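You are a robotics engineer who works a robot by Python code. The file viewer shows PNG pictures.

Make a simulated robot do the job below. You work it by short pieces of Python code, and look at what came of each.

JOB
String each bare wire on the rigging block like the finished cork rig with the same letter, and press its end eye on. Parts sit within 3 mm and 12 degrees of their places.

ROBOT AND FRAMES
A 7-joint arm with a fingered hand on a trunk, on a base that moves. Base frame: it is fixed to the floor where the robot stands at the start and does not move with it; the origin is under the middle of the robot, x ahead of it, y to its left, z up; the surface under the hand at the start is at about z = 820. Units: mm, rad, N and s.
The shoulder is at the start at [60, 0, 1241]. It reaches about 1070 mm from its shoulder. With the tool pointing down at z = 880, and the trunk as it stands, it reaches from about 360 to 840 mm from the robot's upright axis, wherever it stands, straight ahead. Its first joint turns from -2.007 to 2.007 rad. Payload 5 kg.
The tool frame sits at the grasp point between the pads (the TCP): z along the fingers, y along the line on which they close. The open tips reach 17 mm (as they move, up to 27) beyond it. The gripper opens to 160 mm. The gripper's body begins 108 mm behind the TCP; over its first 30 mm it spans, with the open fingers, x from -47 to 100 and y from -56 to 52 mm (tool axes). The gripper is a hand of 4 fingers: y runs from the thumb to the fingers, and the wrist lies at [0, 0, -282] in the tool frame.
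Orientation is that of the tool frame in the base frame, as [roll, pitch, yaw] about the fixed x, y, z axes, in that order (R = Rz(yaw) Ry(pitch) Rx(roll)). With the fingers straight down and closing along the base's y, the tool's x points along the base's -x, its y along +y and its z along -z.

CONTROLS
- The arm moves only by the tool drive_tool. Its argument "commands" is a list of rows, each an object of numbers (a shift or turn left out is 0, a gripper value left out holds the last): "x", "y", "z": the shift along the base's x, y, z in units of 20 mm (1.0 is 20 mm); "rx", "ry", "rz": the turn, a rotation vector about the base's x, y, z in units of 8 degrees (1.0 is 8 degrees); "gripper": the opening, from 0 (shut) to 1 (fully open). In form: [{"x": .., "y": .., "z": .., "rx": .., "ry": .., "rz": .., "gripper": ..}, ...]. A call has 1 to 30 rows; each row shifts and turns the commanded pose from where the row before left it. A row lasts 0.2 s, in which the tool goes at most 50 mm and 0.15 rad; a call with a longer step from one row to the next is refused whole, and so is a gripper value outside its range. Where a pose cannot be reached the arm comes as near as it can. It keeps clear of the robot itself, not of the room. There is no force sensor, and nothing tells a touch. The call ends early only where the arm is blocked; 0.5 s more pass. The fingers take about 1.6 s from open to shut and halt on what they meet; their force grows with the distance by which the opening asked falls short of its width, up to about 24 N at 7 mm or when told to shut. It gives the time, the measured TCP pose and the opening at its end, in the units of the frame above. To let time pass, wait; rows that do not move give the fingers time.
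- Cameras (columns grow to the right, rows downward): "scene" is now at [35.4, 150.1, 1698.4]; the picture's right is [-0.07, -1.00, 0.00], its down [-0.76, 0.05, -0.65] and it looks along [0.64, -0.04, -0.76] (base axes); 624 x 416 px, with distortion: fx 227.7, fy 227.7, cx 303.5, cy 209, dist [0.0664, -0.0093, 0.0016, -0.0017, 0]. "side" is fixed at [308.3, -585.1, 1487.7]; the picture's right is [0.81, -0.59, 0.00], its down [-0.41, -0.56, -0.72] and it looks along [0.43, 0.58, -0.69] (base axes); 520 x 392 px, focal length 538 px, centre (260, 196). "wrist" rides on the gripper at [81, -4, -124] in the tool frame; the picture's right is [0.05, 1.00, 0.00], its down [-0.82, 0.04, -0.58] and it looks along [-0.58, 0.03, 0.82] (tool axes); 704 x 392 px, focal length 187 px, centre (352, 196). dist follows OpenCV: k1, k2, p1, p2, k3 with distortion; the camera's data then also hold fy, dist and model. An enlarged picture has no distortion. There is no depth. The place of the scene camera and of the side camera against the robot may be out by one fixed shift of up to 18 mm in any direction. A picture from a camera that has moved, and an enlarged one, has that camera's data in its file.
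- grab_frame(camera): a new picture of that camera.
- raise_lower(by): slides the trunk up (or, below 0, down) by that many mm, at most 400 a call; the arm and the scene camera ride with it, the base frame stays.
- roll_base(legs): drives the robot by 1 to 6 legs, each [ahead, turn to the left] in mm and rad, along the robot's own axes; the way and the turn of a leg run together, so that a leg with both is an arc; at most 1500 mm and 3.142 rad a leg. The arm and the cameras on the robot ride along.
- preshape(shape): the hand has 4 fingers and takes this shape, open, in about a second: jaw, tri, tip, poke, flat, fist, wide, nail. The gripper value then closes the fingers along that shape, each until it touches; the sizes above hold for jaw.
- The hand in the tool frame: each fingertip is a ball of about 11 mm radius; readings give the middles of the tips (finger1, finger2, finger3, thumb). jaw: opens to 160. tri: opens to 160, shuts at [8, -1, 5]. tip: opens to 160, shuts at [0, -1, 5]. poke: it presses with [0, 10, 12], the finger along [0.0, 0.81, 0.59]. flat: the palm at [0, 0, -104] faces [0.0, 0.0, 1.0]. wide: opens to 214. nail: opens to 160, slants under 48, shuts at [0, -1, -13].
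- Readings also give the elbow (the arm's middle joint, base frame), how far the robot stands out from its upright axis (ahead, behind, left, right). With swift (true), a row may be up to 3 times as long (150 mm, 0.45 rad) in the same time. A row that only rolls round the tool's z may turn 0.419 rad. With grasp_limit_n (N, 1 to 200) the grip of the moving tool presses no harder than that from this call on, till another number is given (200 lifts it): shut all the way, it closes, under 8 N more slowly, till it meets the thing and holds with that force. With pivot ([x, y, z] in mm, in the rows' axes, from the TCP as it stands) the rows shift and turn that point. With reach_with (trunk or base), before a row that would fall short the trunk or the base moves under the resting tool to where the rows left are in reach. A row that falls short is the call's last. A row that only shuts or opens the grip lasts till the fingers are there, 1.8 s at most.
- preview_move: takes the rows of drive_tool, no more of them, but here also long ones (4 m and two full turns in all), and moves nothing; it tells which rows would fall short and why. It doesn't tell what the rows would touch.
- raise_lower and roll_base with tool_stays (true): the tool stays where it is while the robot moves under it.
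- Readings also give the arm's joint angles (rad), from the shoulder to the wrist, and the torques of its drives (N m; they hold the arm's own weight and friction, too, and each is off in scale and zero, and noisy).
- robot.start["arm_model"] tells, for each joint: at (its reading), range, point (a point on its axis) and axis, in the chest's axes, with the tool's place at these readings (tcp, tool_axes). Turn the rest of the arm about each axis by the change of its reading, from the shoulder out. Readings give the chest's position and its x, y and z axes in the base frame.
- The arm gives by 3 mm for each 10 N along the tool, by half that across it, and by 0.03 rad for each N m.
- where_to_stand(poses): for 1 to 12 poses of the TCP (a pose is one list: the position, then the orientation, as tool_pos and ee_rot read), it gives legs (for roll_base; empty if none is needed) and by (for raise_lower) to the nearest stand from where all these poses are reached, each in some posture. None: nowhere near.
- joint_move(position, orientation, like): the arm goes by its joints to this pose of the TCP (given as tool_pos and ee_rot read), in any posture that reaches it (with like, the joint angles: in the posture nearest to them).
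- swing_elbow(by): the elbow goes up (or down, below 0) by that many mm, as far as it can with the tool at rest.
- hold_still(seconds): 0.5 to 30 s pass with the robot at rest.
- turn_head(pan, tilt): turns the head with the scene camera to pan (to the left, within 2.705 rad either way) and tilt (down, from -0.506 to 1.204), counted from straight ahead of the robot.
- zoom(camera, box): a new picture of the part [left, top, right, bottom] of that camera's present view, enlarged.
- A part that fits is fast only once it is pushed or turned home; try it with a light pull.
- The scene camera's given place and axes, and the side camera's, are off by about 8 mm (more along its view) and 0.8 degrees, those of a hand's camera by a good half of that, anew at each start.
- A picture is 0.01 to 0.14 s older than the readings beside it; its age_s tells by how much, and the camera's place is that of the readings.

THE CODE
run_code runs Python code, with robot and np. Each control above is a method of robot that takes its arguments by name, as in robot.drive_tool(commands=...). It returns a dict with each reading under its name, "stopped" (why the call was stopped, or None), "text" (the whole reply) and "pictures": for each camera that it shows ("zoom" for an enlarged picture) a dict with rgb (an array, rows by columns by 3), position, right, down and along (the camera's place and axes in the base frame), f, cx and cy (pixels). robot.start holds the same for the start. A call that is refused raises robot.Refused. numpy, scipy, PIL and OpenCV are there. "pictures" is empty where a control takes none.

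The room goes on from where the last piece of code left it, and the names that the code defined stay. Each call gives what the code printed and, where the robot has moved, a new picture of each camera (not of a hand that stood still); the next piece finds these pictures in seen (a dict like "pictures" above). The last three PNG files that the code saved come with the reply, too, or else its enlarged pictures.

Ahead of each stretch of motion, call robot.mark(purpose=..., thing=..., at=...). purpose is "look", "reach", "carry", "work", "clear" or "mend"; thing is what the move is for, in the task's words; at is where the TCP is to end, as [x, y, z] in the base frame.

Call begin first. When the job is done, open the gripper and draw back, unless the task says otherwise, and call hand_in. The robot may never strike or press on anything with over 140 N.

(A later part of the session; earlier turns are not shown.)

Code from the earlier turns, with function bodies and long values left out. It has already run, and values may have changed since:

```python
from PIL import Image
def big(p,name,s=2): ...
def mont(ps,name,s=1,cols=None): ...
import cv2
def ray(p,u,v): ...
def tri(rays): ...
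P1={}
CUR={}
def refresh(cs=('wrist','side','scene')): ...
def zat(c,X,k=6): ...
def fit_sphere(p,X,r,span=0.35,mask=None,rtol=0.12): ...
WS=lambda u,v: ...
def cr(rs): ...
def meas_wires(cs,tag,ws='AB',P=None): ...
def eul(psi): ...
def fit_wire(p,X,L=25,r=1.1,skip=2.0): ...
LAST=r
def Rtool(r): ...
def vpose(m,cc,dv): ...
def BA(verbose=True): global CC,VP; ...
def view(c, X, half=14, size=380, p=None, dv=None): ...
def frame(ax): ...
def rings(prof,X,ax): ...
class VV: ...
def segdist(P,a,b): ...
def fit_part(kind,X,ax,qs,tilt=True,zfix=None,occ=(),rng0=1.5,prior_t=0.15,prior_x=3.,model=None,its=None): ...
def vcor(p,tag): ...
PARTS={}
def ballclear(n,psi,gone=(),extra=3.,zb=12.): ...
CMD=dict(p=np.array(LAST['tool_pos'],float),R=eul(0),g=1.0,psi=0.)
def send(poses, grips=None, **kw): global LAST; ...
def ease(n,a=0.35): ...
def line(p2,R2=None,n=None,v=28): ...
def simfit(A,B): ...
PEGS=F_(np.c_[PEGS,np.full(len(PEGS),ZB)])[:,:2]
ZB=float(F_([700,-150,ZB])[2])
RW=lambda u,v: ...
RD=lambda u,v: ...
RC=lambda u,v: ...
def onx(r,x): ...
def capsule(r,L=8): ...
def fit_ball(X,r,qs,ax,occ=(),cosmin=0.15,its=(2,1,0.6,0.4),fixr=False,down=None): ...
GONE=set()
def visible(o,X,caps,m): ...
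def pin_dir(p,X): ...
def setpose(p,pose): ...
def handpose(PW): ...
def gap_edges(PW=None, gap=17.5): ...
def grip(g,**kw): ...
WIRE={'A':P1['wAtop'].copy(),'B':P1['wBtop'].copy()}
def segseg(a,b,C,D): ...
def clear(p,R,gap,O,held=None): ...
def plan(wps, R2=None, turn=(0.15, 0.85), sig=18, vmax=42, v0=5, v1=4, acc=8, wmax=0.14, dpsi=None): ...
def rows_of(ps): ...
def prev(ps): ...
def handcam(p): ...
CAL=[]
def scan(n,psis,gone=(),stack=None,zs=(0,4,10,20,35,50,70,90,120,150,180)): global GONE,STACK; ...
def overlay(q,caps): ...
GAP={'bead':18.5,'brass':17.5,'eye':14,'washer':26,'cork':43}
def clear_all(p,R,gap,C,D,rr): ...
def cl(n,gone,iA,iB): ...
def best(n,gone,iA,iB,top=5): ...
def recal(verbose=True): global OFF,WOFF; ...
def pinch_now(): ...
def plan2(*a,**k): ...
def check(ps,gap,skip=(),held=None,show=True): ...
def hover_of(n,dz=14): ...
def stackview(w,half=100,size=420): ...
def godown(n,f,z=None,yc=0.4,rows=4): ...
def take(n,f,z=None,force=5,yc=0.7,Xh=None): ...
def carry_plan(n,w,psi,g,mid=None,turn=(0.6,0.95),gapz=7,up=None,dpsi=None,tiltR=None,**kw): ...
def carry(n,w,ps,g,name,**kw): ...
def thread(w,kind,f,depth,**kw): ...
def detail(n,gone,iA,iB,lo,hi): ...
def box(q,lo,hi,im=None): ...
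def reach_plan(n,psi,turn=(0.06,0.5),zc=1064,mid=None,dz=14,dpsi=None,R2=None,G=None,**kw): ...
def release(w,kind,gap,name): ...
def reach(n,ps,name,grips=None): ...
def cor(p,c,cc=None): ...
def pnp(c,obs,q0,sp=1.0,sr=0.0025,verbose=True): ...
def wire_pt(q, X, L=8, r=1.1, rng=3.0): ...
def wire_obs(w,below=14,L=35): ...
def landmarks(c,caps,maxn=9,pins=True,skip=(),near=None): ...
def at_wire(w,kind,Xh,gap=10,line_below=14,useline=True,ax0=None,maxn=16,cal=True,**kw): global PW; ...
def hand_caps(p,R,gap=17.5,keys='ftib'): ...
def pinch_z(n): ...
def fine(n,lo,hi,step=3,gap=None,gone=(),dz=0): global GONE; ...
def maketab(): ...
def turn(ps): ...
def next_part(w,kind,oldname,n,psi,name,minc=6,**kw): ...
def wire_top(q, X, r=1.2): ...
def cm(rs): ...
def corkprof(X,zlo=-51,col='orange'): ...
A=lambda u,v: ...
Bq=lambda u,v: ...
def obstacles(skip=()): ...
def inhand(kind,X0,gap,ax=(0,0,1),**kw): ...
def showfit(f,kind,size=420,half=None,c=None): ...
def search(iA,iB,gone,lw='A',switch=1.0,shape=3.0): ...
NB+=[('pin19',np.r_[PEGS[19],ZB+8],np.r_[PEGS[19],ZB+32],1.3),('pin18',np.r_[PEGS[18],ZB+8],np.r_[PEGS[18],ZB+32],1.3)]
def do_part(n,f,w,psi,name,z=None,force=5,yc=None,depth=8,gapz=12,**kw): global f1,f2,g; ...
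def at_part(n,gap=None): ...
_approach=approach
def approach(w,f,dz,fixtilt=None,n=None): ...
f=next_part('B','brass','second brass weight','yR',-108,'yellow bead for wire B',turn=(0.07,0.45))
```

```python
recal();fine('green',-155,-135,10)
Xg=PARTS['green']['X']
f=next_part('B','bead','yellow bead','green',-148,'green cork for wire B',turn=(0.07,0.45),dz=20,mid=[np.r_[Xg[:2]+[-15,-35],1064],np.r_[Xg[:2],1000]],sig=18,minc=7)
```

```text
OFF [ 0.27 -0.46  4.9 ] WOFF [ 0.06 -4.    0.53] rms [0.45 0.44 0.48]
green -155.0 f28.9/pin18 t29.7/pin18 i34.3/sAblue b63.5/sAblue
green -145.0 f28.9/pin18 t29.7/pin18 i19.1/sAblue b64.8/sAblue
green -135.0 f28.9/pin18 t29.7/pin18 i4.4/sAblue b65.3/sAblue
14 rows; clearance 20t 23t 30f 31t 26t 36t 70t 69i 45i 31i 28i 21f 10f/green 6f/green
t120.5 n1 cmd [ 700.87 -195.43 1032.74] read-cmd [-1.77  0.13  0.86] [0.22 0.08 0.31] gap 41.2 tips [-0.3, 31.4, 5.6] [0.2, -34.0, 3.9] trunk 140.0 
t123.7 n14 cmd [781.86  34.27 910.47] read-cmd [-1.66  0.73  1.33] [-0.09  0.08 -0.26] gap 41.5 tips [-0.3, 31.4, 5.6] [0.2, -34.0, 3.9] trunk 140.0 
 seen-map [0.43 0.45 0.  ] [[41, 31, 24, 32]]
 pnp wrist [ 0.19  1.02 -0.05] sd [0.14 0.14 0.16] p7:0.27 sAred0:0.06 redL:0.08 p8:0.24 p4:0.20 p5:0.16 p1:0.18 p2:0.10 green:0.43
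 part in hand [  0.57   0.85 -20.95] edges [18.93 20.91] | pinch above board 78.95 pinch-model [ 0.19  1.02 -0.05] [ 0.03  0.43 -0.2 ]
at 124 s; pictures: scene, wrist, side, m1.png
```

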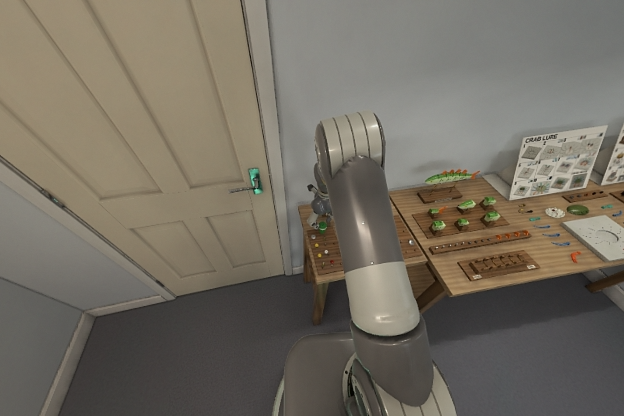

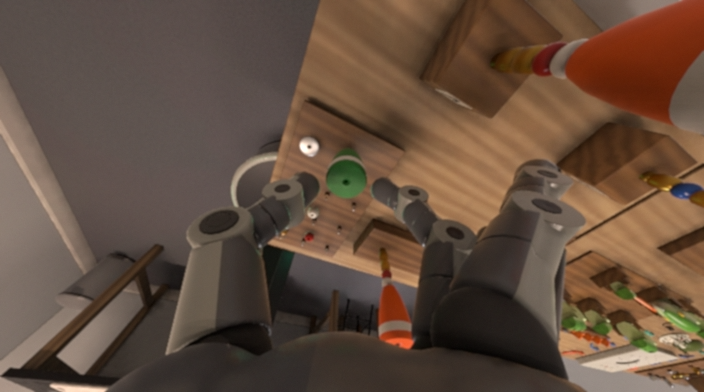

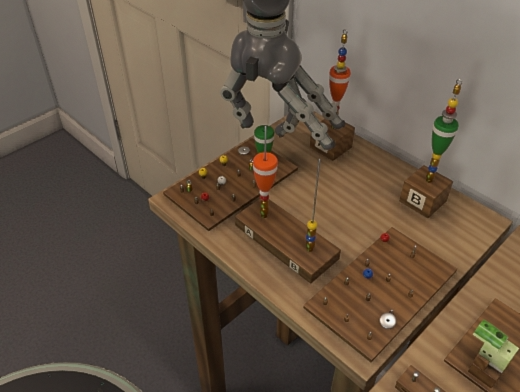

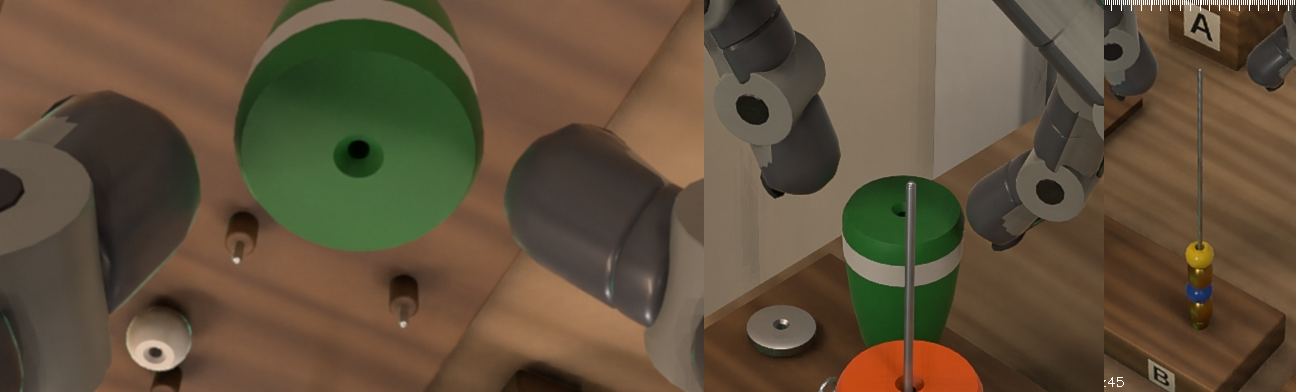

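```python
PARTS['green']['X'][:2]+=[0.3,0.3]
g=take('green',f,z=885,force=7,yc=0)
if LAST['finger_gap']>28 and np.linalg.norm(g['X'][:2])<2.5:
    S=pinch_now()
    ps,c=carry_plan('green','B',-128,g,turn=(0.5,0.9),gapz=12,v0=3,acc=6,mid=[np.r_[S[:2],1010],np.r_[S[:2]+[-18,-40],1108]],sig=22)
    if min(c[2:-2])[0]>10: 
        f1=carry('green','B',ps,g,'green cork',line_below=6,its=(2.5,2,1.5,1.2,0.8));mont(showfit(f1,'cork')+[cv2.resize(f1['ims'][-1],(420,420))],'m1.png')
else: mont(g['ims'],'m1.png',1.4)
```

```text
t124.9 n4 cmd [781.96  33.55 889.42] read-cmd [-2.16  0.35  0.68] [-0.09  0.08 -0.14] gap 41.5 tips [-0.3, 31.4, 5.6] [0.2, -34.0, 3.9] trunk 140.0 
t125.8 n1 cmd [781.96  33.55 889.42] read-cmd [-2.16  0.25  0.98] [-0.03 -0.02 -0.14] gap 32.7 tips [0.0, 27.2, 5.7] [0.2, -28.8, 3.7] trunk 140.0 
 in hand [-0.4   0.52 -0.23] [0.81 1.51] [[48, 24, 17, 24]]
17 rows; clearance -16h/pin18 -16h/pin18 -8h/pin18 8h/pin18 28i 31i 36i 52i 70i 72h 51h 47h 49h 34h 21h 12h/wireB 7h/wireB
at 126 s; pictures: scene, wrist, side, 993_zoom.png
```

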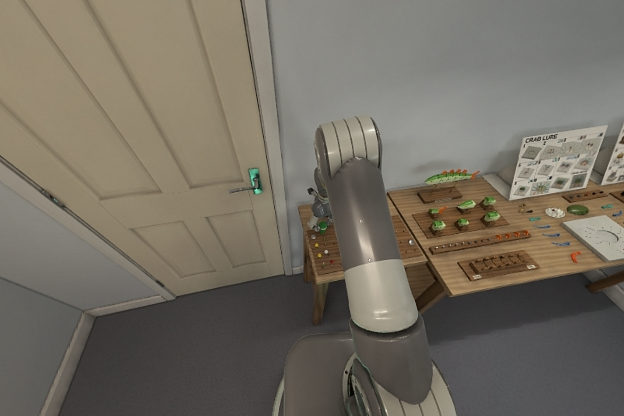

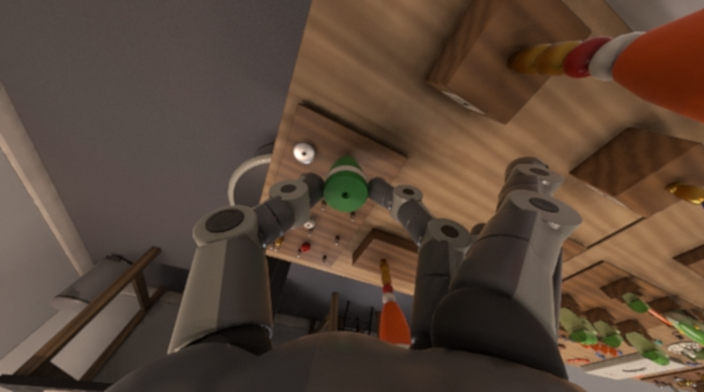

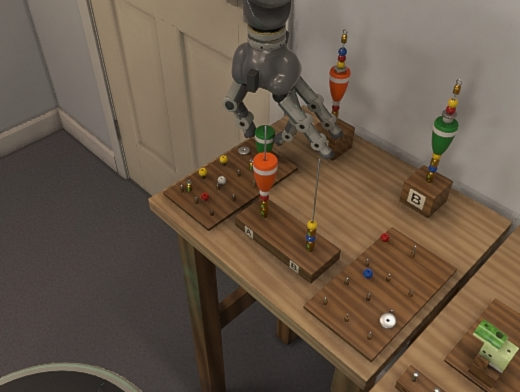

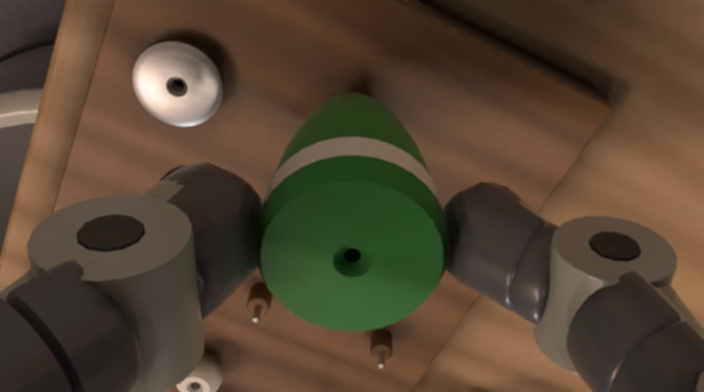

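```python
f1=carry('green','B',ps,g,'green cork',line_below=6,its=(2.5,2,1.5,1.2,0.8));mont(showfit(f1,'cork')+[cv2.resize(f1['ims'][-1],(420,420))],'m1.png')
```

```text
t129.7 n17 cmd [ 699.4  -196.56 1093.73] read-cmd [-1.1   0.46  1.47] [-0.06  0.02 -0.03] gap 33.1 tips [0.4, 25.6, 5.9] [0.2, -28.8, 3.7] trunk 140.0 
 pnp wrist [0.14 0.04 0.45] sd [0.24 0.26 0.16] sBblue:0.22 redR2:0.15 bl2:0.05 redL:0.09 p15:0.08 p5:0.23 p12:0.08 p2:0.17 p16:0.13 p13:0.08 p1:0.20 p10:0.11 p17:0.14 p0:0.20 LB0:0.05 LB1:0.01 LB2:0.01
 bottom-wiretop [-1.47 -0.42 11.99] tilt [ 2.07 -1.29] | in hand [ 0.02  0.33 -0.71] [0.1  2.42] [[39, 23, 14, 24], [42, 21, 18, 17]] | wire in side 0.43 | rot [-0.29  0.22 -0.13]
at 130 s; pictures: scene, wrist, side, m1.png
```

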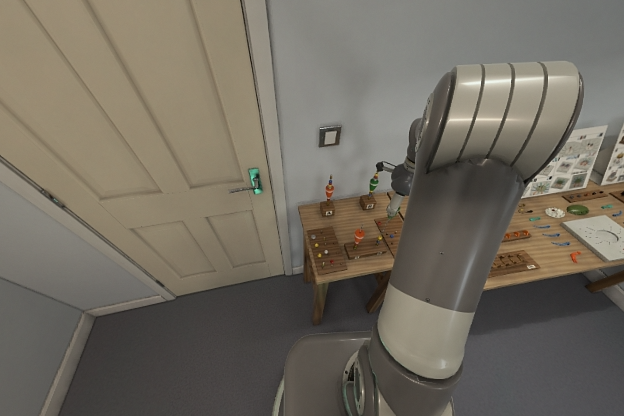

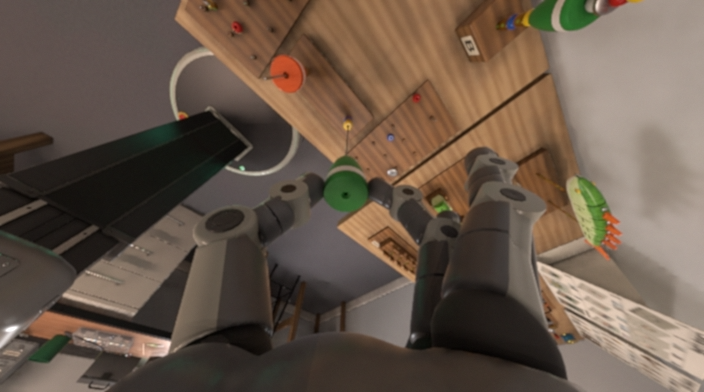

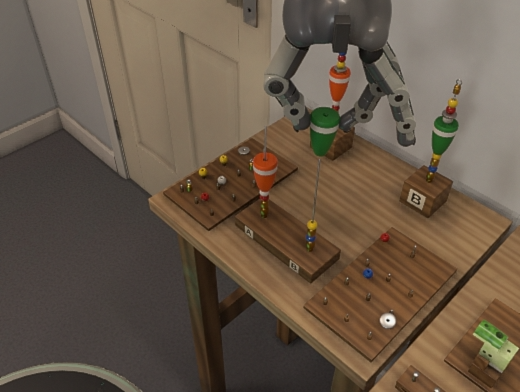

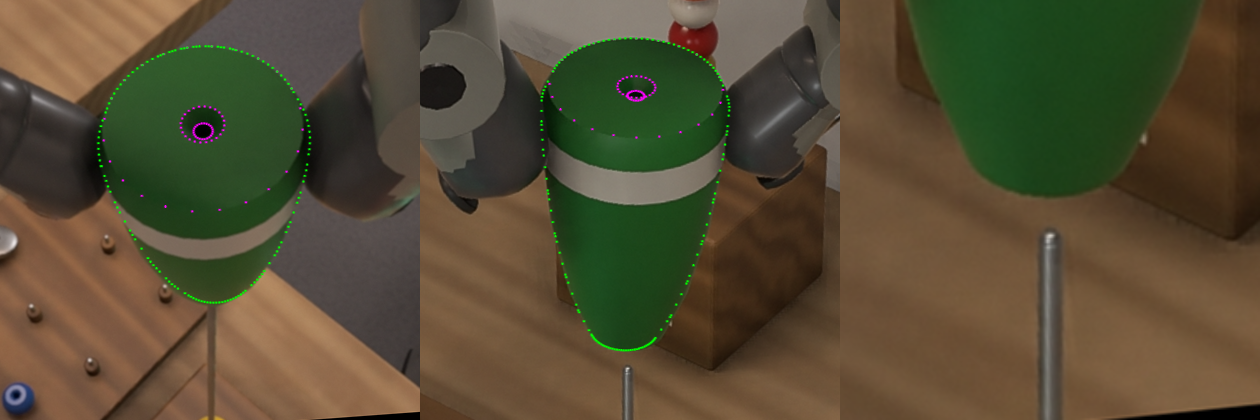

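```python
f1['B']=f1['B']+0.2*np.array([.7,-.71,0])
ps=approach('B',f1,-4,fixtilt=True);p_,R_=ps[-1];ps+=[(p_-[0,0,d],R_) for d in(6,14,22,28,31)]
r=send(ps);refresh(['wrist','side'])
f2=at_wire('B','cork',f1['Xh'],gap=33,ax0=f1['axh'],line_below=55,its=(2,1.5,1.2,0.8))
mont(showfit(f2,'cork'),'m1.png')
fine('wh1',-118,-98,4)
```

```text
t131.9 n10 cmd [ 698.72 -194.75 1046.88] read-cmd [-1.82 -0.05  1.92] [ 0.16  0.07 -0.09] gap 33.1 tips [0.4, 25.6, 5.9] [0.2, -28.8, 3.7] trunk 140.0 
 pnp wrist [0.06 0.14 0.5 ] sd [0.19 0.22 0.16] sBblue:0.12 redR2:0.12 bl2:0.05 redL:0.10 p5:0.27 p15:0.07 p12:0.06 p2:0.17 p16:0.12 p13:0.09 p1:0.21 p17:0.14 LB0:0.01 LB1:0.09 LB2:0.03
 bottom-wiretop [  1.12  -0.57 -34.26] tilt [-0.91  1.01] | in hand [-0.38  0.75 -0.14] [-0.18  0.92] [[37, 18, 15, 21], [42, 14, 21, 16]] | wire in side 0.01 | rot [-0.14  0.32 -0.2 ]
wh1 -118.0 f6.1/peg7 t0.2/yL1 i13.9/pin18 b49.0/corkA
wh1 -114.0 f4.5/peg7 t1.6/yL1 i7.0/pin18 b50.2/corkA
wh1 -110.0 f3.3/peg7 t3.2/yL1 i0.1/pin18 b51.4/corkA
wh1 -106.0 f2.2/pin7 t2.6/peg4 i-6.8/pin18 b49.9/corkA
wh1 -102.0 f1.1/pin7 t1.7/peg4 i-10.0/pin18 b48.7/corkA
wh1 -98.0 f0.4/pin7 t0.7/peg4 i-3.3/pin18 b47.8/corkA
at 132 s; pictures: scene, wrist, side, m1.png
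```

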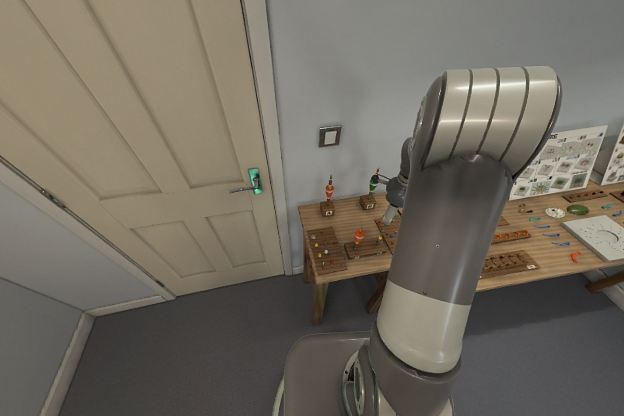

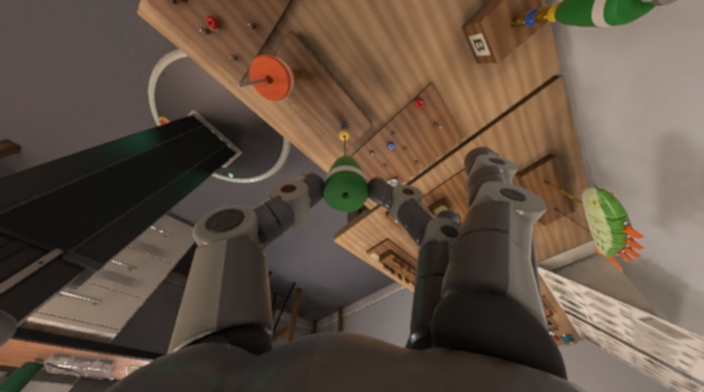

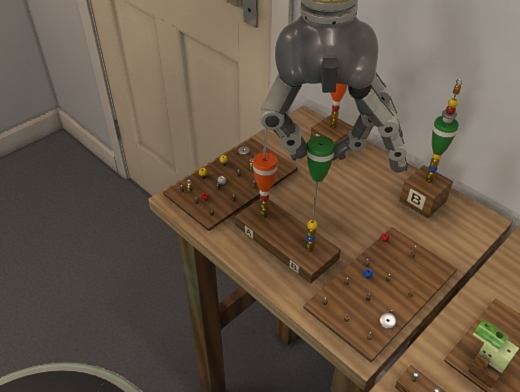

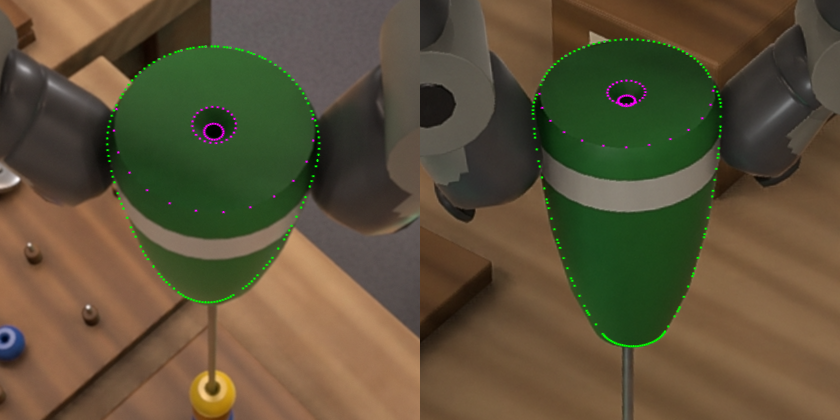

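```python
X=np.r_[PEGS[19],ZB+20];p=zat('side',X);v=VV(cor(p,'side'),X)
Image.fromarray(v.render(22,440,[v.to(np.r_[PEGS[19],ZB+z])+[3,0] for z in range(0,45,5)])).save('m1.png')
```

```text
at 132 s; pictures: m1.png
```

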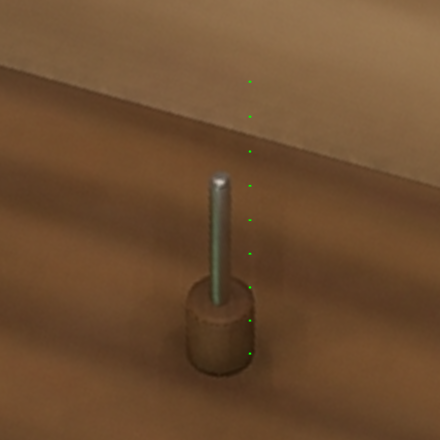

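```python
NB[-2:]=[('pin19',np.r_[PEGS[19],ZB+8],np.r_[PEGS[19],ZB+25.3],1.2),('pin18',np.r_[PEGS[18],ZB+8],np.r_[PEGS[18],ZB+25.3],1.2)]
GAP['bead']=18;fine('wh1',-114,-108,2);recal()
n='wh1';ps,c=reach_plan(n,-111.5,turn=(0.1,0.5),zc=1068)
if min(c[1:-2])[0]>8:
    release('B','cork',42,'green cork');sv_=stackview('B',size=392)
    f=reach(n,ps,'white bead for wire B',[None]*3+[18/160]*(len(ps)-3))
    Image.fromarray(np.hstack([f['pw']['rgb'],zat('side',PARTS[n]['X']+[0,0,15])['rgb'][:,60:460],sv_[:,100:292]])).save('m1.png')
```

```text
wh1 -114.0 f4.6/peg7 t1.7/yL1 i7.9/pin18 b50.2/corkA
wh1 -112.0 f4.0/peg7 t2.5/yL1 i4.4/pin18 b50.8/corkA
wh1 -110.0 f3.4/peg7 t3.2/yL1 i1.0/pin18 b51.4/corkA
wh1 -108.0 f2.9/pin7 t3.0/peg4 i-2.4/pin18 b50.6/corkA
 OFF [ 0.28 -0.49  4.9 ] WOFF [ 0.09 -3.97  0.56] rms [0.43 0.46 0.47]
15 rows; clearance 16f 22f 29f 31t 28t 35f 50f 83f 83i 69i 61i 43t 22t 10i/pin18 6i/pin18
t133.2 n1 cmd [ 698.72 -194.75 1046.88] read-cmd [-2.02  0.05  2.32] [ 0.12  0.02 -0.1 ] gap 40.6 tips [0.2, 31.5, 6.7] [0.9, -32.9, 4.2] trunk 140.0 
t136.6 n15 cmd [682.12  26.8  860.05] read-cmd [ 0.28 -0.2   1.85] [ 0.04 -0.05 -0.03] gap 18.5 tips [-0.1, 19.3, 5.8] [0.4, -22.1, 3.9] trunk 140.0 
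 seen-map [0.08 0.08 0.  ] [[90, 29, 28, 24]]
 pnp wrist [1.64 0.85 0.23] sd [0.09 0.12 0.29] yL1:0.04 yL2:0.07 p7:0.28 p5:0.28 p0:0.14 p2:0.26 sBblue:0.03 wh1:0.07
 part in hand [  1.26  -1.22 -22.78] edges [-8.2   9.66] | pinch above board 28.83 pinch-model [1.64 0.85 0.23] [-0.33  0.13 -0.02]
at 137 s; pictures: scene, wrist, side, m1.png
```

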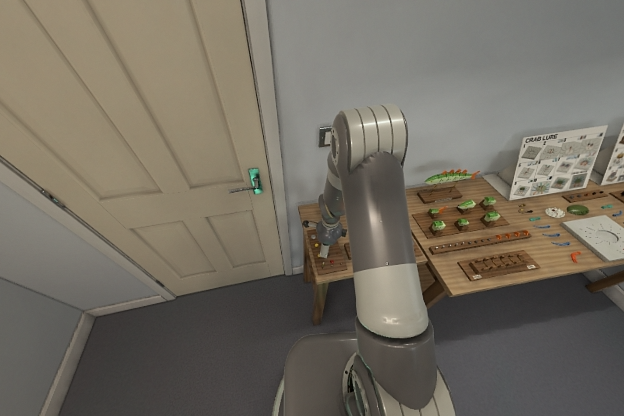

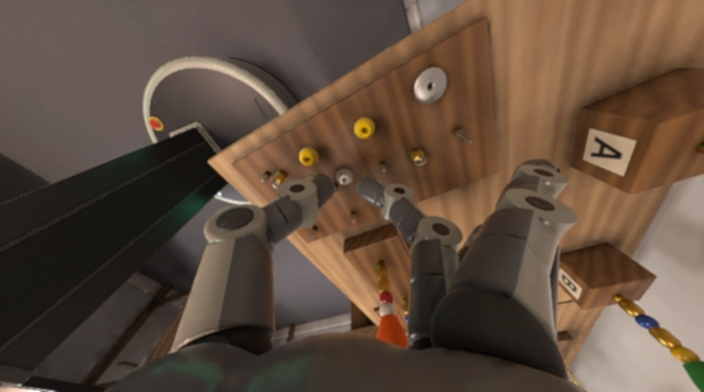

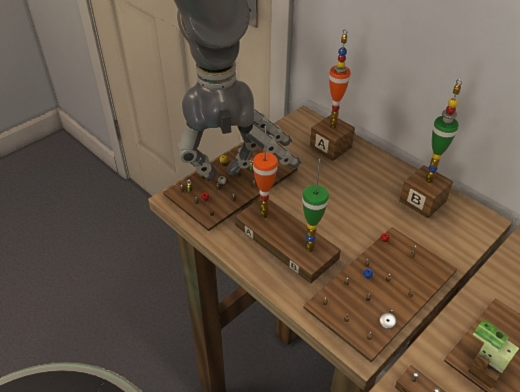

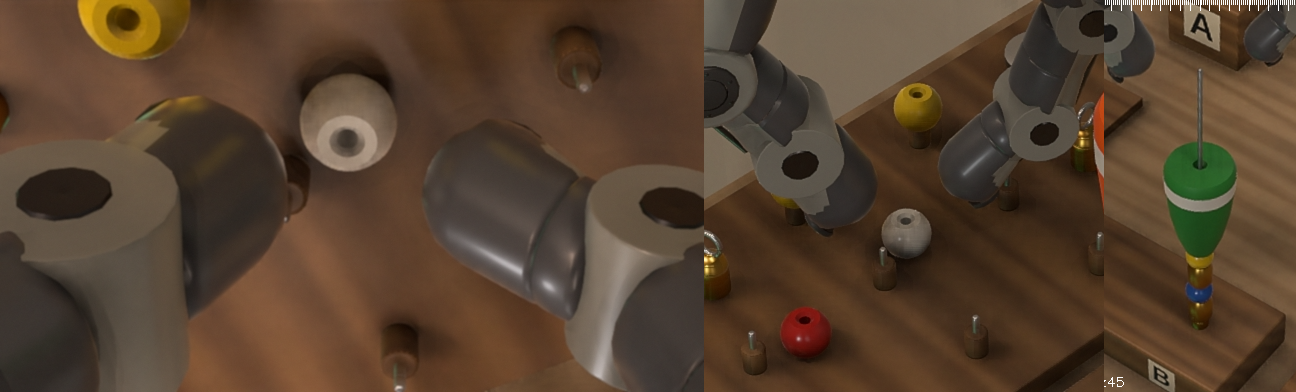

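```python
f['hp']=f['hp']-0.35*np.array([0.367,0.93,0])
do_part('wh1',f,'B',-128,'white bead',z=ZB+14.3,force=3,yc=0.3,mid=[np.r_[PARTS['wh1']['X'][:2],1060]],gapz=11)
```

```text
t137.8 n4 cmd [680.32  26.39 845.51] read-cmd [-2.52 -0.29  1.89] [ 0.04 -0.05 -0.03] gap 18.5 tips [-0.1, 19.3, 5.8] [0.4, -22.1, 3.9] trunk 140.0 
t138.9 n1 cmd [680.32  26.39 845.51] read-cmd [-2.82 -0.39  2.19] [ 0.04 -0.05 -0.03] gap 6.6 tips [0.7, 14.2, 6.0] [0.0, -17.1, 4.4] trunk 140.0 
 in hand [-1.28 -0.27 -8.62] [11.22 11.73] [[41, 11, 1, 7]]
grasp doubtful 8.100000000000001
at 139 s; pictures: scene, wrist, side, m1.png
```

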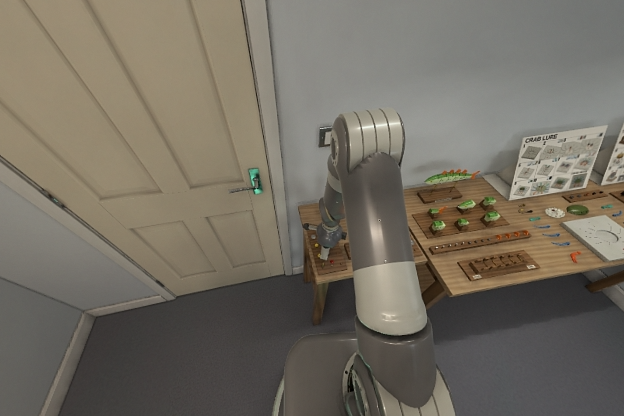

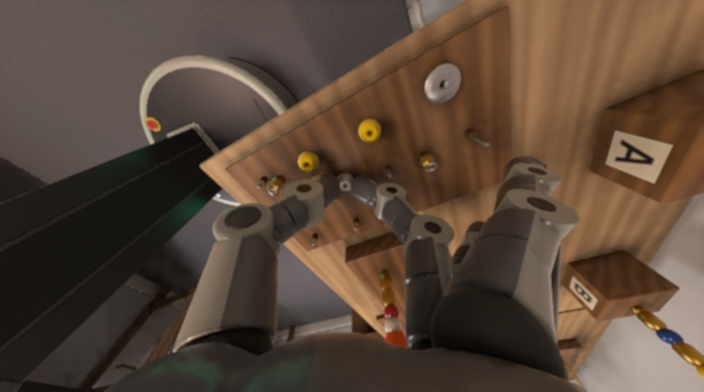

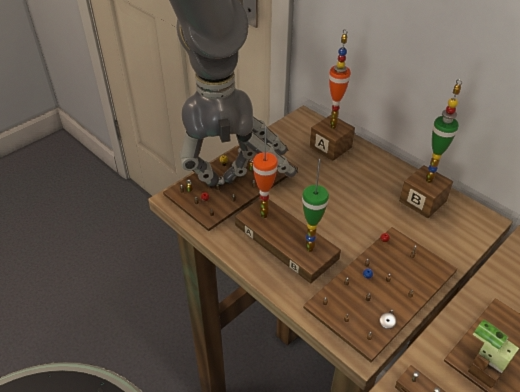

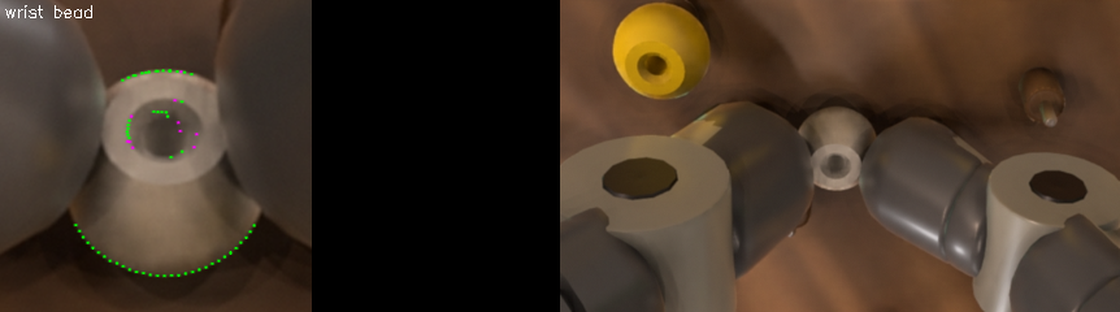

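```python
g=inhand('bead',g['X'],7,prior_x=0.7,prior_t=0.05);gi=g['ims']
if np.degrees(np.arccos(g['ax'][2]))>5: g['ax']=np.array([0,0,1.])
def finish(n,w,psi,name,depth=8,gapz=11,**kw):
    global f1,f2
    k=PARTS[n]['kind'];f1=f2=None
    ps,c=carry_plan(n,w,psi,g,gapz=gapz,**{'turn':(0.55,0.92),**kw})
    if min(c[3:-1])[0]<6: print('path too close');return
    f1=carry(n,w,ps,g,name,line_below=6)
    if np.linalg.norm((f1['B']-WIRE[w])[:2])>4 or min(sum(s) for s in f1['stat'])<55 or np.degrees(np.arccos(f1['ax'][2]))>12: print('fit doubtful');return
    f2=thread(w,k,f1,depth)
    mont(g['ims']+f1['ims'][:2]+f2['ims'][:2]+f2['ims'][3:],'m1.png',1.1)
finish('wh1','B',-128,'white bead',mid=[np.r_[PARTS['wh1']['X'][:2],1060]])
```

```text
in hand [-1.5  -0.29 -8.28] [ 0.13 -0.3 ] [[43, 19, 26, 10]]
15 rows; clearance 4t/pin4 6i/pin18 16i 37i 59i 67i 80i 80f 46f 25h 25h 34t 28h 15h 10h/wireB
t142.3 n15 cmd [ 698.7  -196.61 1056.82] read-cmd [-2.   -1.09  2.18] [0.33 0.15 0.25] gap 0.1 tips [0.1, 7.4, 7.7] [-0.3, -11.3, 3.9] trunk 140.0 
 pnp wrist [ 0.04 -0.76  0.7 ] sd [0.2  0.22 0.16] sBblue:0.13 redR2:0.11 bl2:0.07 redL:0.09 p15:0.13 p5:0.26 p12:0.12 p2:0.19 p16:0.16 p9:0.09 p13:0.10 p1:0.19 p17:0.14 LB0:0.04 LB1:0.05 LB2:0.03
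 bottom-wiretop [ 0.68  0.18 12.45] tilt [2.27 0.89] | in hand [-2.92 -0.15 -7.52] [-1.8   0.95] [[9, 8, 2, 2], [5, 0, 0, 0]] | wire in side 0.46 | rot [-0.05  0.42  0.25]
fit doubtful
at 142 s; pictures: scene, wrist, side, m1.png
```

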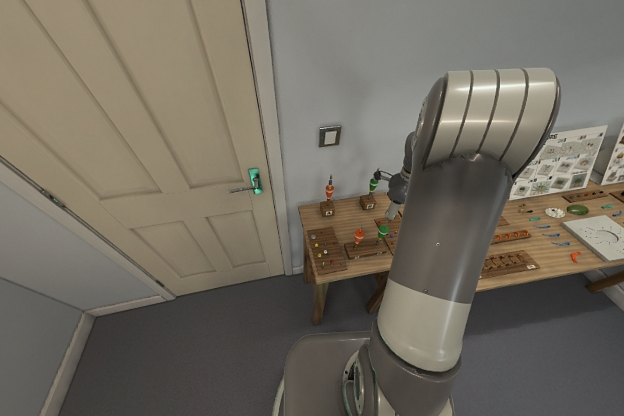

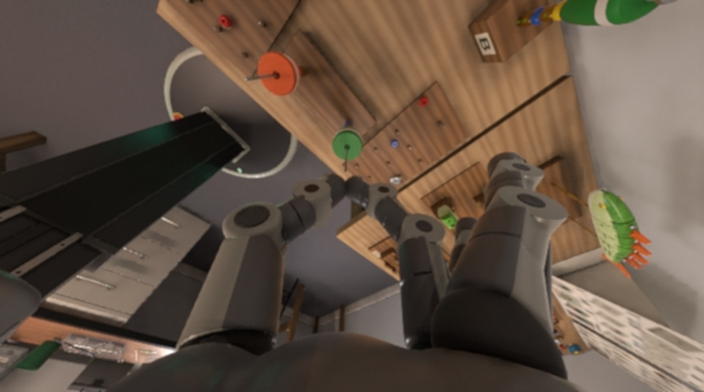

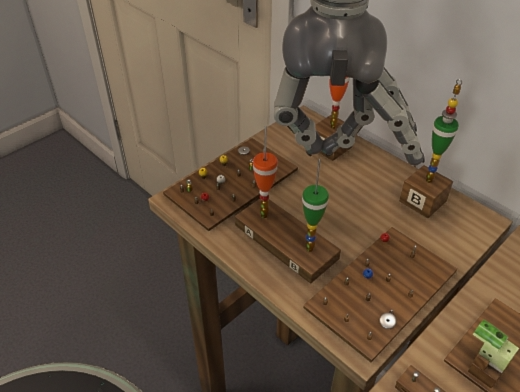

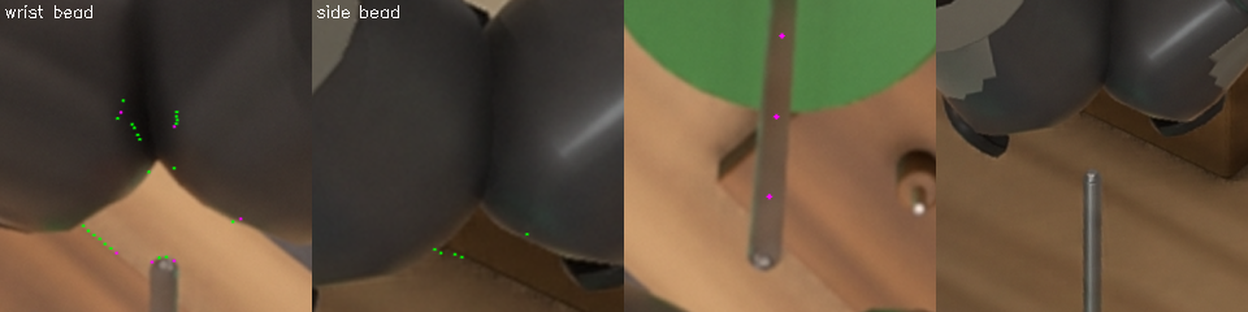

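```python
GONE.discard('wh1');refresh()
X=PARTS['wh1']['X']
PCs=pnp('scene',landmarks('scene',hand_caps(pinch_now(),CMD['R'].as_matrix()),8,pins=False,skip=['wh1']),cor(CUR['scene'],'scene'),0.4,0.0006)
ps_=zat('side',X);pc_=setpose(zat('scene',X),PCs)
mont([view('side',X,25,500,p=ps_),VV(pc_,X).render(25,500)],'m1.png')
```

```text
pnp scene [ 0.16 -0.04  0.04] sd [0.3  0.3  0.28] yL1:0.07 redL:0.03 sAblue:0.05 sAred:0.11 yL2:0.03 sAred0:0.12 bl2:0.12 redR2:0.75
at 142 s; pictures: m1.png
```

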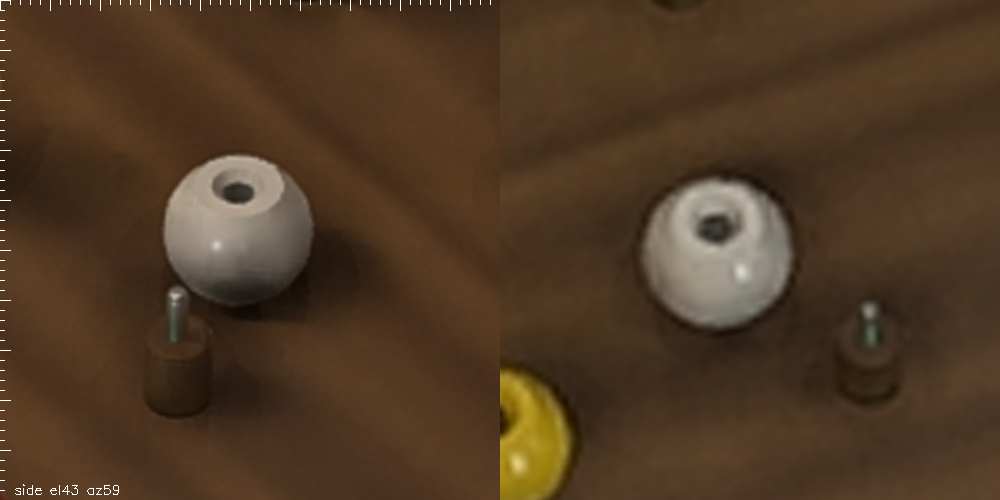

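```python
X0=tri([ray(cor(ps_,'side'),*fit_sphere(ps_,X+[1,2,0],7.35,span=0.5)['uv']),ray(pc_,*fit_sphere(pc_,X+[1,2,0],7.35,span=0.5)['uv'])]);print(X0)
ff=fit_part('bead',X0[0],[0,0,1],[cor(ps_,'side'),pc_]);print(ff['X'],np.degrees(ff['ax'][:2]),ff['stat'])
PARTS['wh1']['X']=np.r_[ff['X'][:2],X[2]];CAL.pop()
def fine2(n,lo,hi,step=3,gap=None,gshut=7.5):
    O=obstacles([n]);P=PARTS[n];C=np.array([o[1] for o in O]);D=np.array([o[2] for o in O]);rr=np.array([o[3] for o in O]);out=[]
    for ps in np.arange(lo,hi+0.1,step):
        R=eul(ps).as_matrix();b=[]
        for k in 'ftib':
            d=np.min([segseg(a,bb,C,D)-rr-r for z,gp in [(z,gap or GAP[P['kind']]) for z in(0,6,18,35,60,90,130)]+[(0,gshut),(0,12),(4,gshut)] for a,bb,r in hand_caps(np.r_[P['X'][:2],pinch_z(n)+z],R,gp,k)],0);b.append((round(float(d.min()),1),k,O[d.argmin()][0]))
        out.append((min(b)[0],ps,b))
    return out
def top(out,k=8):
    for m,ps,b in sorted(out,reverse=True)[:k]: print(ps,' '.join('%s%.1f/%s'%(x[1],x[0],x[2]) for x in b))
top(fine2('wh1',-280,45,4),12)
```

```text
(array([673.39,  19.28, 838.3 ]), [5.2, 5.2])
[674.13  19.33 836.92] [0.99 2.51] [[13, 3, 5, 11], [21, 8, 9, 6]]
-124.0 f5.2/peg4 t2.1/peg4 i18.0/block b43.6/corkA
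-128.0 f4.9/peg4 t1.8/yL1 i11.8/block b43.0/corkA
-120.0 f5.6/peg4 t1.7/peg4 i21.2/eye2 b44.3/corkA
-116.0 f5.9/peg4 t1.2/peg4 i16.3/pin18 b45.2/corkA
-112.0 f6.3/peg4 t0.8/peg4 i9.3/pin18 b46.3/corkA
-108.0 f6.6/peg4 t0.3/pin4 i2.4/pin18 b47.5/corkA
-132.0 f4.5/peg4 t0.3/yL1 i5.8/block b42.6/corkA
44.0 f0.1/yL1 t4.6/peg4 i25.3/peg0 b41.7/corkA
-4.0 f-0.9/yL1 t-1.0/pin4 i36.2/yL2 b45.8/corkA
-136.0 f4.1/peg4 t-1.0/yL1 i0.1/block b42.5/corkA
-280.0 f-1.0/peg4 t6.5/peg7 i24.8/peg0 b11.3/corkA
40.0 f-1.5/yL1 t4.1/peg4 i26.9/peg0 b41.7/corkA
at 142 s; pictures: none, as the robot has not moved
```

```python
Xo=P1['wh1'].copy();v1=VV(cor(ps_,'side'),Xo);v2=VV(pc_,Xo)
rs_=[(v.o,(lambda d:d/np.linalg.norm(d))(v.back(np.array(uv))-v.o)) for v,uv in((v1,(-1.2,-2.1)),(v2,(-3.3,0.3)))]
X0=tri(rs_);print(X0)
ff=fit_part('bead',X0[0],[0,0,1],[cor(ps_,'side'),pc_],rng0=0.8);print(ff['X'],np.degrees(ff['ax'][:2]),ff['stat']);mont(ff['ims'],'m1.png')
PARTS['wh1']['X']=np.r_[ff['X'][:2],Xo[2]]
top(fine2('wh1',-280,45,4),12)
```

```text
(array([682.39,  26.55, 833.15]), [0.0, 0.0])
[682.41  26.49 833.  ] [0.41 0.16] [[87, 31, 30, 27], [90, 29, 17, 20]]
4.0 f1.2/yL1 t2.1/peg4 i47.3/yL2 b54.3/corkA
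0.0 f2.9/yL1 t1.2/peg4 i45.3/yL2 b55.0/corkA
-4.0 f4.5/yL1 t0.3/pin4 i43.5/yL2 b53.5/corkA
-96.0 f-0.0/pin7 t0.3/pin4 i3.5/pin18 b50.3/corkA
8.0 f-0.5/yL1 t3.1/peg4 i49.6/yL2 b52.9/corkA
-280.0 f2.2/peg4 t-0.5/pin7 i23.1/peg0 b12.7/corkA
-272.0 f0.5/peg4 t-0.6/pin7 i19.8/peg0 b8.3/corkA
-112.0 f2.3/pin7 t-0.7/yL1 i1.3/pin18 b54.0/corkA
-276.0 f1.3/peg4 t-0.7/pin7 i21.0/peg0 b10.0/corkA
-8.0 f6.1/yL1 t-0.8/pin4 i41.9/yL2 b52.3/corkA
-92.0 f0.3/pin7 t-0.8/pin4 i10.2/washL b49.9/corkA
-264.0 f-1.2/peg4 t0.4/pin7 i20.7/peg0 b8.4/corkA
at 142 s; pictures: m1.png
```

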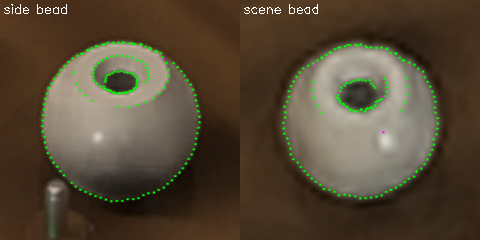

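```python
GONE.add('yL1');top(fine2('wh1',-280,45,4),8);GONE.discard('yL1')
top(fine2('yL1',-280,45,5),8)
top(fine2('redL',-280,45,5),6)
top(fine2('bl2',-280,45,5),6)
top(fine2('redR2',-280,45,10),4)
```

```text
12.0 f4.3/peg3 t4.0/peg4 i52.1/yL2 b51.7/corkA
-116.0 f3.4/peg7 t4.0/peg3 i8.2/pin18 b52.8/corkA
8.0 f6.1/peg3 t3.1/peg4 i49.6/yL2 b52.9/corkA
16.0 f2.8/peg3 t4.9/peg4 i53.0/eye1 b50.7/corkA
-120.0 f4.7/peg7 t2.8/peg3 i15.1/pin18 b51.7/corkA
4.0 f7.6/peg3 t2.1/peg4 i47.3/yL2 b54.3/corkA
-124.0 f6.3/peg7 t1.8/peg3 i21.9/pin18 b50.8/corkA
20.0 f1.6/peg3 t5.8/peg4 i49.3/eye1 b49.8/corkA
-205.0 f12.3/eye1 t22.2/yL2 i10.4/block b78.0/corkA
-25.0 f24.5/yL2 t10.1/eye1 i49.6/washL b77.2/corkA
-210.0 f10.0/eye1 t20.3/yL2 i10.1/pin2 b78.0/corkA
-20.0 f26.4/yL2 t9.6/peg4 i57.8/washL b77.5/corkA
-15.0 f27.5/wh1 t8.1/peg4 i61.9/yL2 b78.1/corkA
-30.0 f22.4/yL2 t8.1/eye1 i41.3/washL b77.2/corkA
-10.0 f28.2/wh1 t6.0/pin4 i66.1/yL2 b78.9/corkA
-35.0 f20.2/yL2 t6.0/eye1 i33.1/washL b77.5/corkA
-210.0 f4.4/pin2 t8.5/eye1 i29.3/block b32.5/corkA
-215.0 f3.6/peg1 t7.8/peg4 i37.4/block b25.4/corkA
-205.0 f3.1/pin2 t6.4/eye1 i21.1/block b39.8/corkA
-20.0 f5.6/yL1 t2.6/pin2 i13.1/yL2 b38.8/corkA
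-220.0 f2.5/peg1 t6.1/peg4 i42.4/corkA b18.6/corkA
-15.0 f3.2/eye1 t2.4/pin2 i21.2/yL2 b38.4/corkA
-165.0 f3.2/peg16 t4.3/peg15 i23.3/washR b21.2/corkB
-170.0 f4.8/peg16 t3.1/peg15 i17.0/washR b20.0/corkB
-85.0 f2.4/peg15 t2.9/peg12 i4.7/pin19 b9.2/corkB
-270.0 f2.7/pin12 t2.2/peg15 i11.0/peg10 b22.5/corkB
-175.0 f6.3/peg16 t1.9/peg15 i11.1/washR b19.1/corkB
-275.0 f1.4/pin12 t3.4/peg15 i15.6/corkB b21.2/corkB
-130.0 f19.2/pin19 t39.1/peg15 i27.1/sByel b43.0/sByel
-30.0 f49.0/peg19 t20.9/pin19 i19.5/sByel b13.2/corkB
-140.0 f12.6/pin19 t42.9/peg15 i38.4/pin19 b28.4/sByel
-210.0 f21.6/pin19 t49.0/peg19 i12.4/peg17 b48.7/sByel
at 142 s; pictures: none, as the robot has not moved
```

```python
X=PARTS['washL']['X'];print(X)
robot.mark(purpose='reach',thing='washer for wire A',at=[float(X[0]),float(X[1]),float(ZB+6)])
r=robot.preshape(shape='nail');LAST=r;print(r['fingertips'],r['finger_gap'])
G=np.r_[X[:2],ZB+48];S=pinch_now()
ps=plan2([S+[5,25,14],np.r_[G[:2]+[-12,-40],1066],np.r_[G[:2],1000],G],eul(-112),turn=(0.05,0.45),sig=18)
c=check(ps,[160,120,80,60]+[50]*30)
if min(c[3:])[0]>10:
    r=send(ps,[32/160]*len(ps));print(r['fingertips']);refresh()
    c0=pinch_now()+[0,0,15];pw=zat('wrist',c0,3.5);psd=zat('side',c0,5);psc=zat('scene',c0,6)
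    big(pw,'m1.png',2);mont([psd,psc],'m2.png',1.6)
```

```text
[764.41  71.39 830.07]
[[30.0, 124.6, -14.5], [0.2, 87.3, 7.2], [-30.1, 124.4, -14.2], [-0.2, -85.8, 6.7]] 159.7
15 rows; clearance 61t 49t 35t 26t 25t 40t 34i 26i 27i 22i 20i 20i 20i 21i 16i
t146.6 n15 cmd [764.68  74.92 879.45] read-cmd [-1.68  0.88  0.35] [ 0.09 -0.07  0.12] gap 32.3 tips [-0.4, 26.2, -10.3] [-0.1, -28.7, -14.1] trunk 140.0 
[[30.7, 124.8, -14.9], [-0.4, 26.2, -10.3], [-29.4, 125.5, -14.0], [-0.1, -28.7, -14.1]]
at 147 s; pictures: scene, wrist, side, m1.png, m2.png
```

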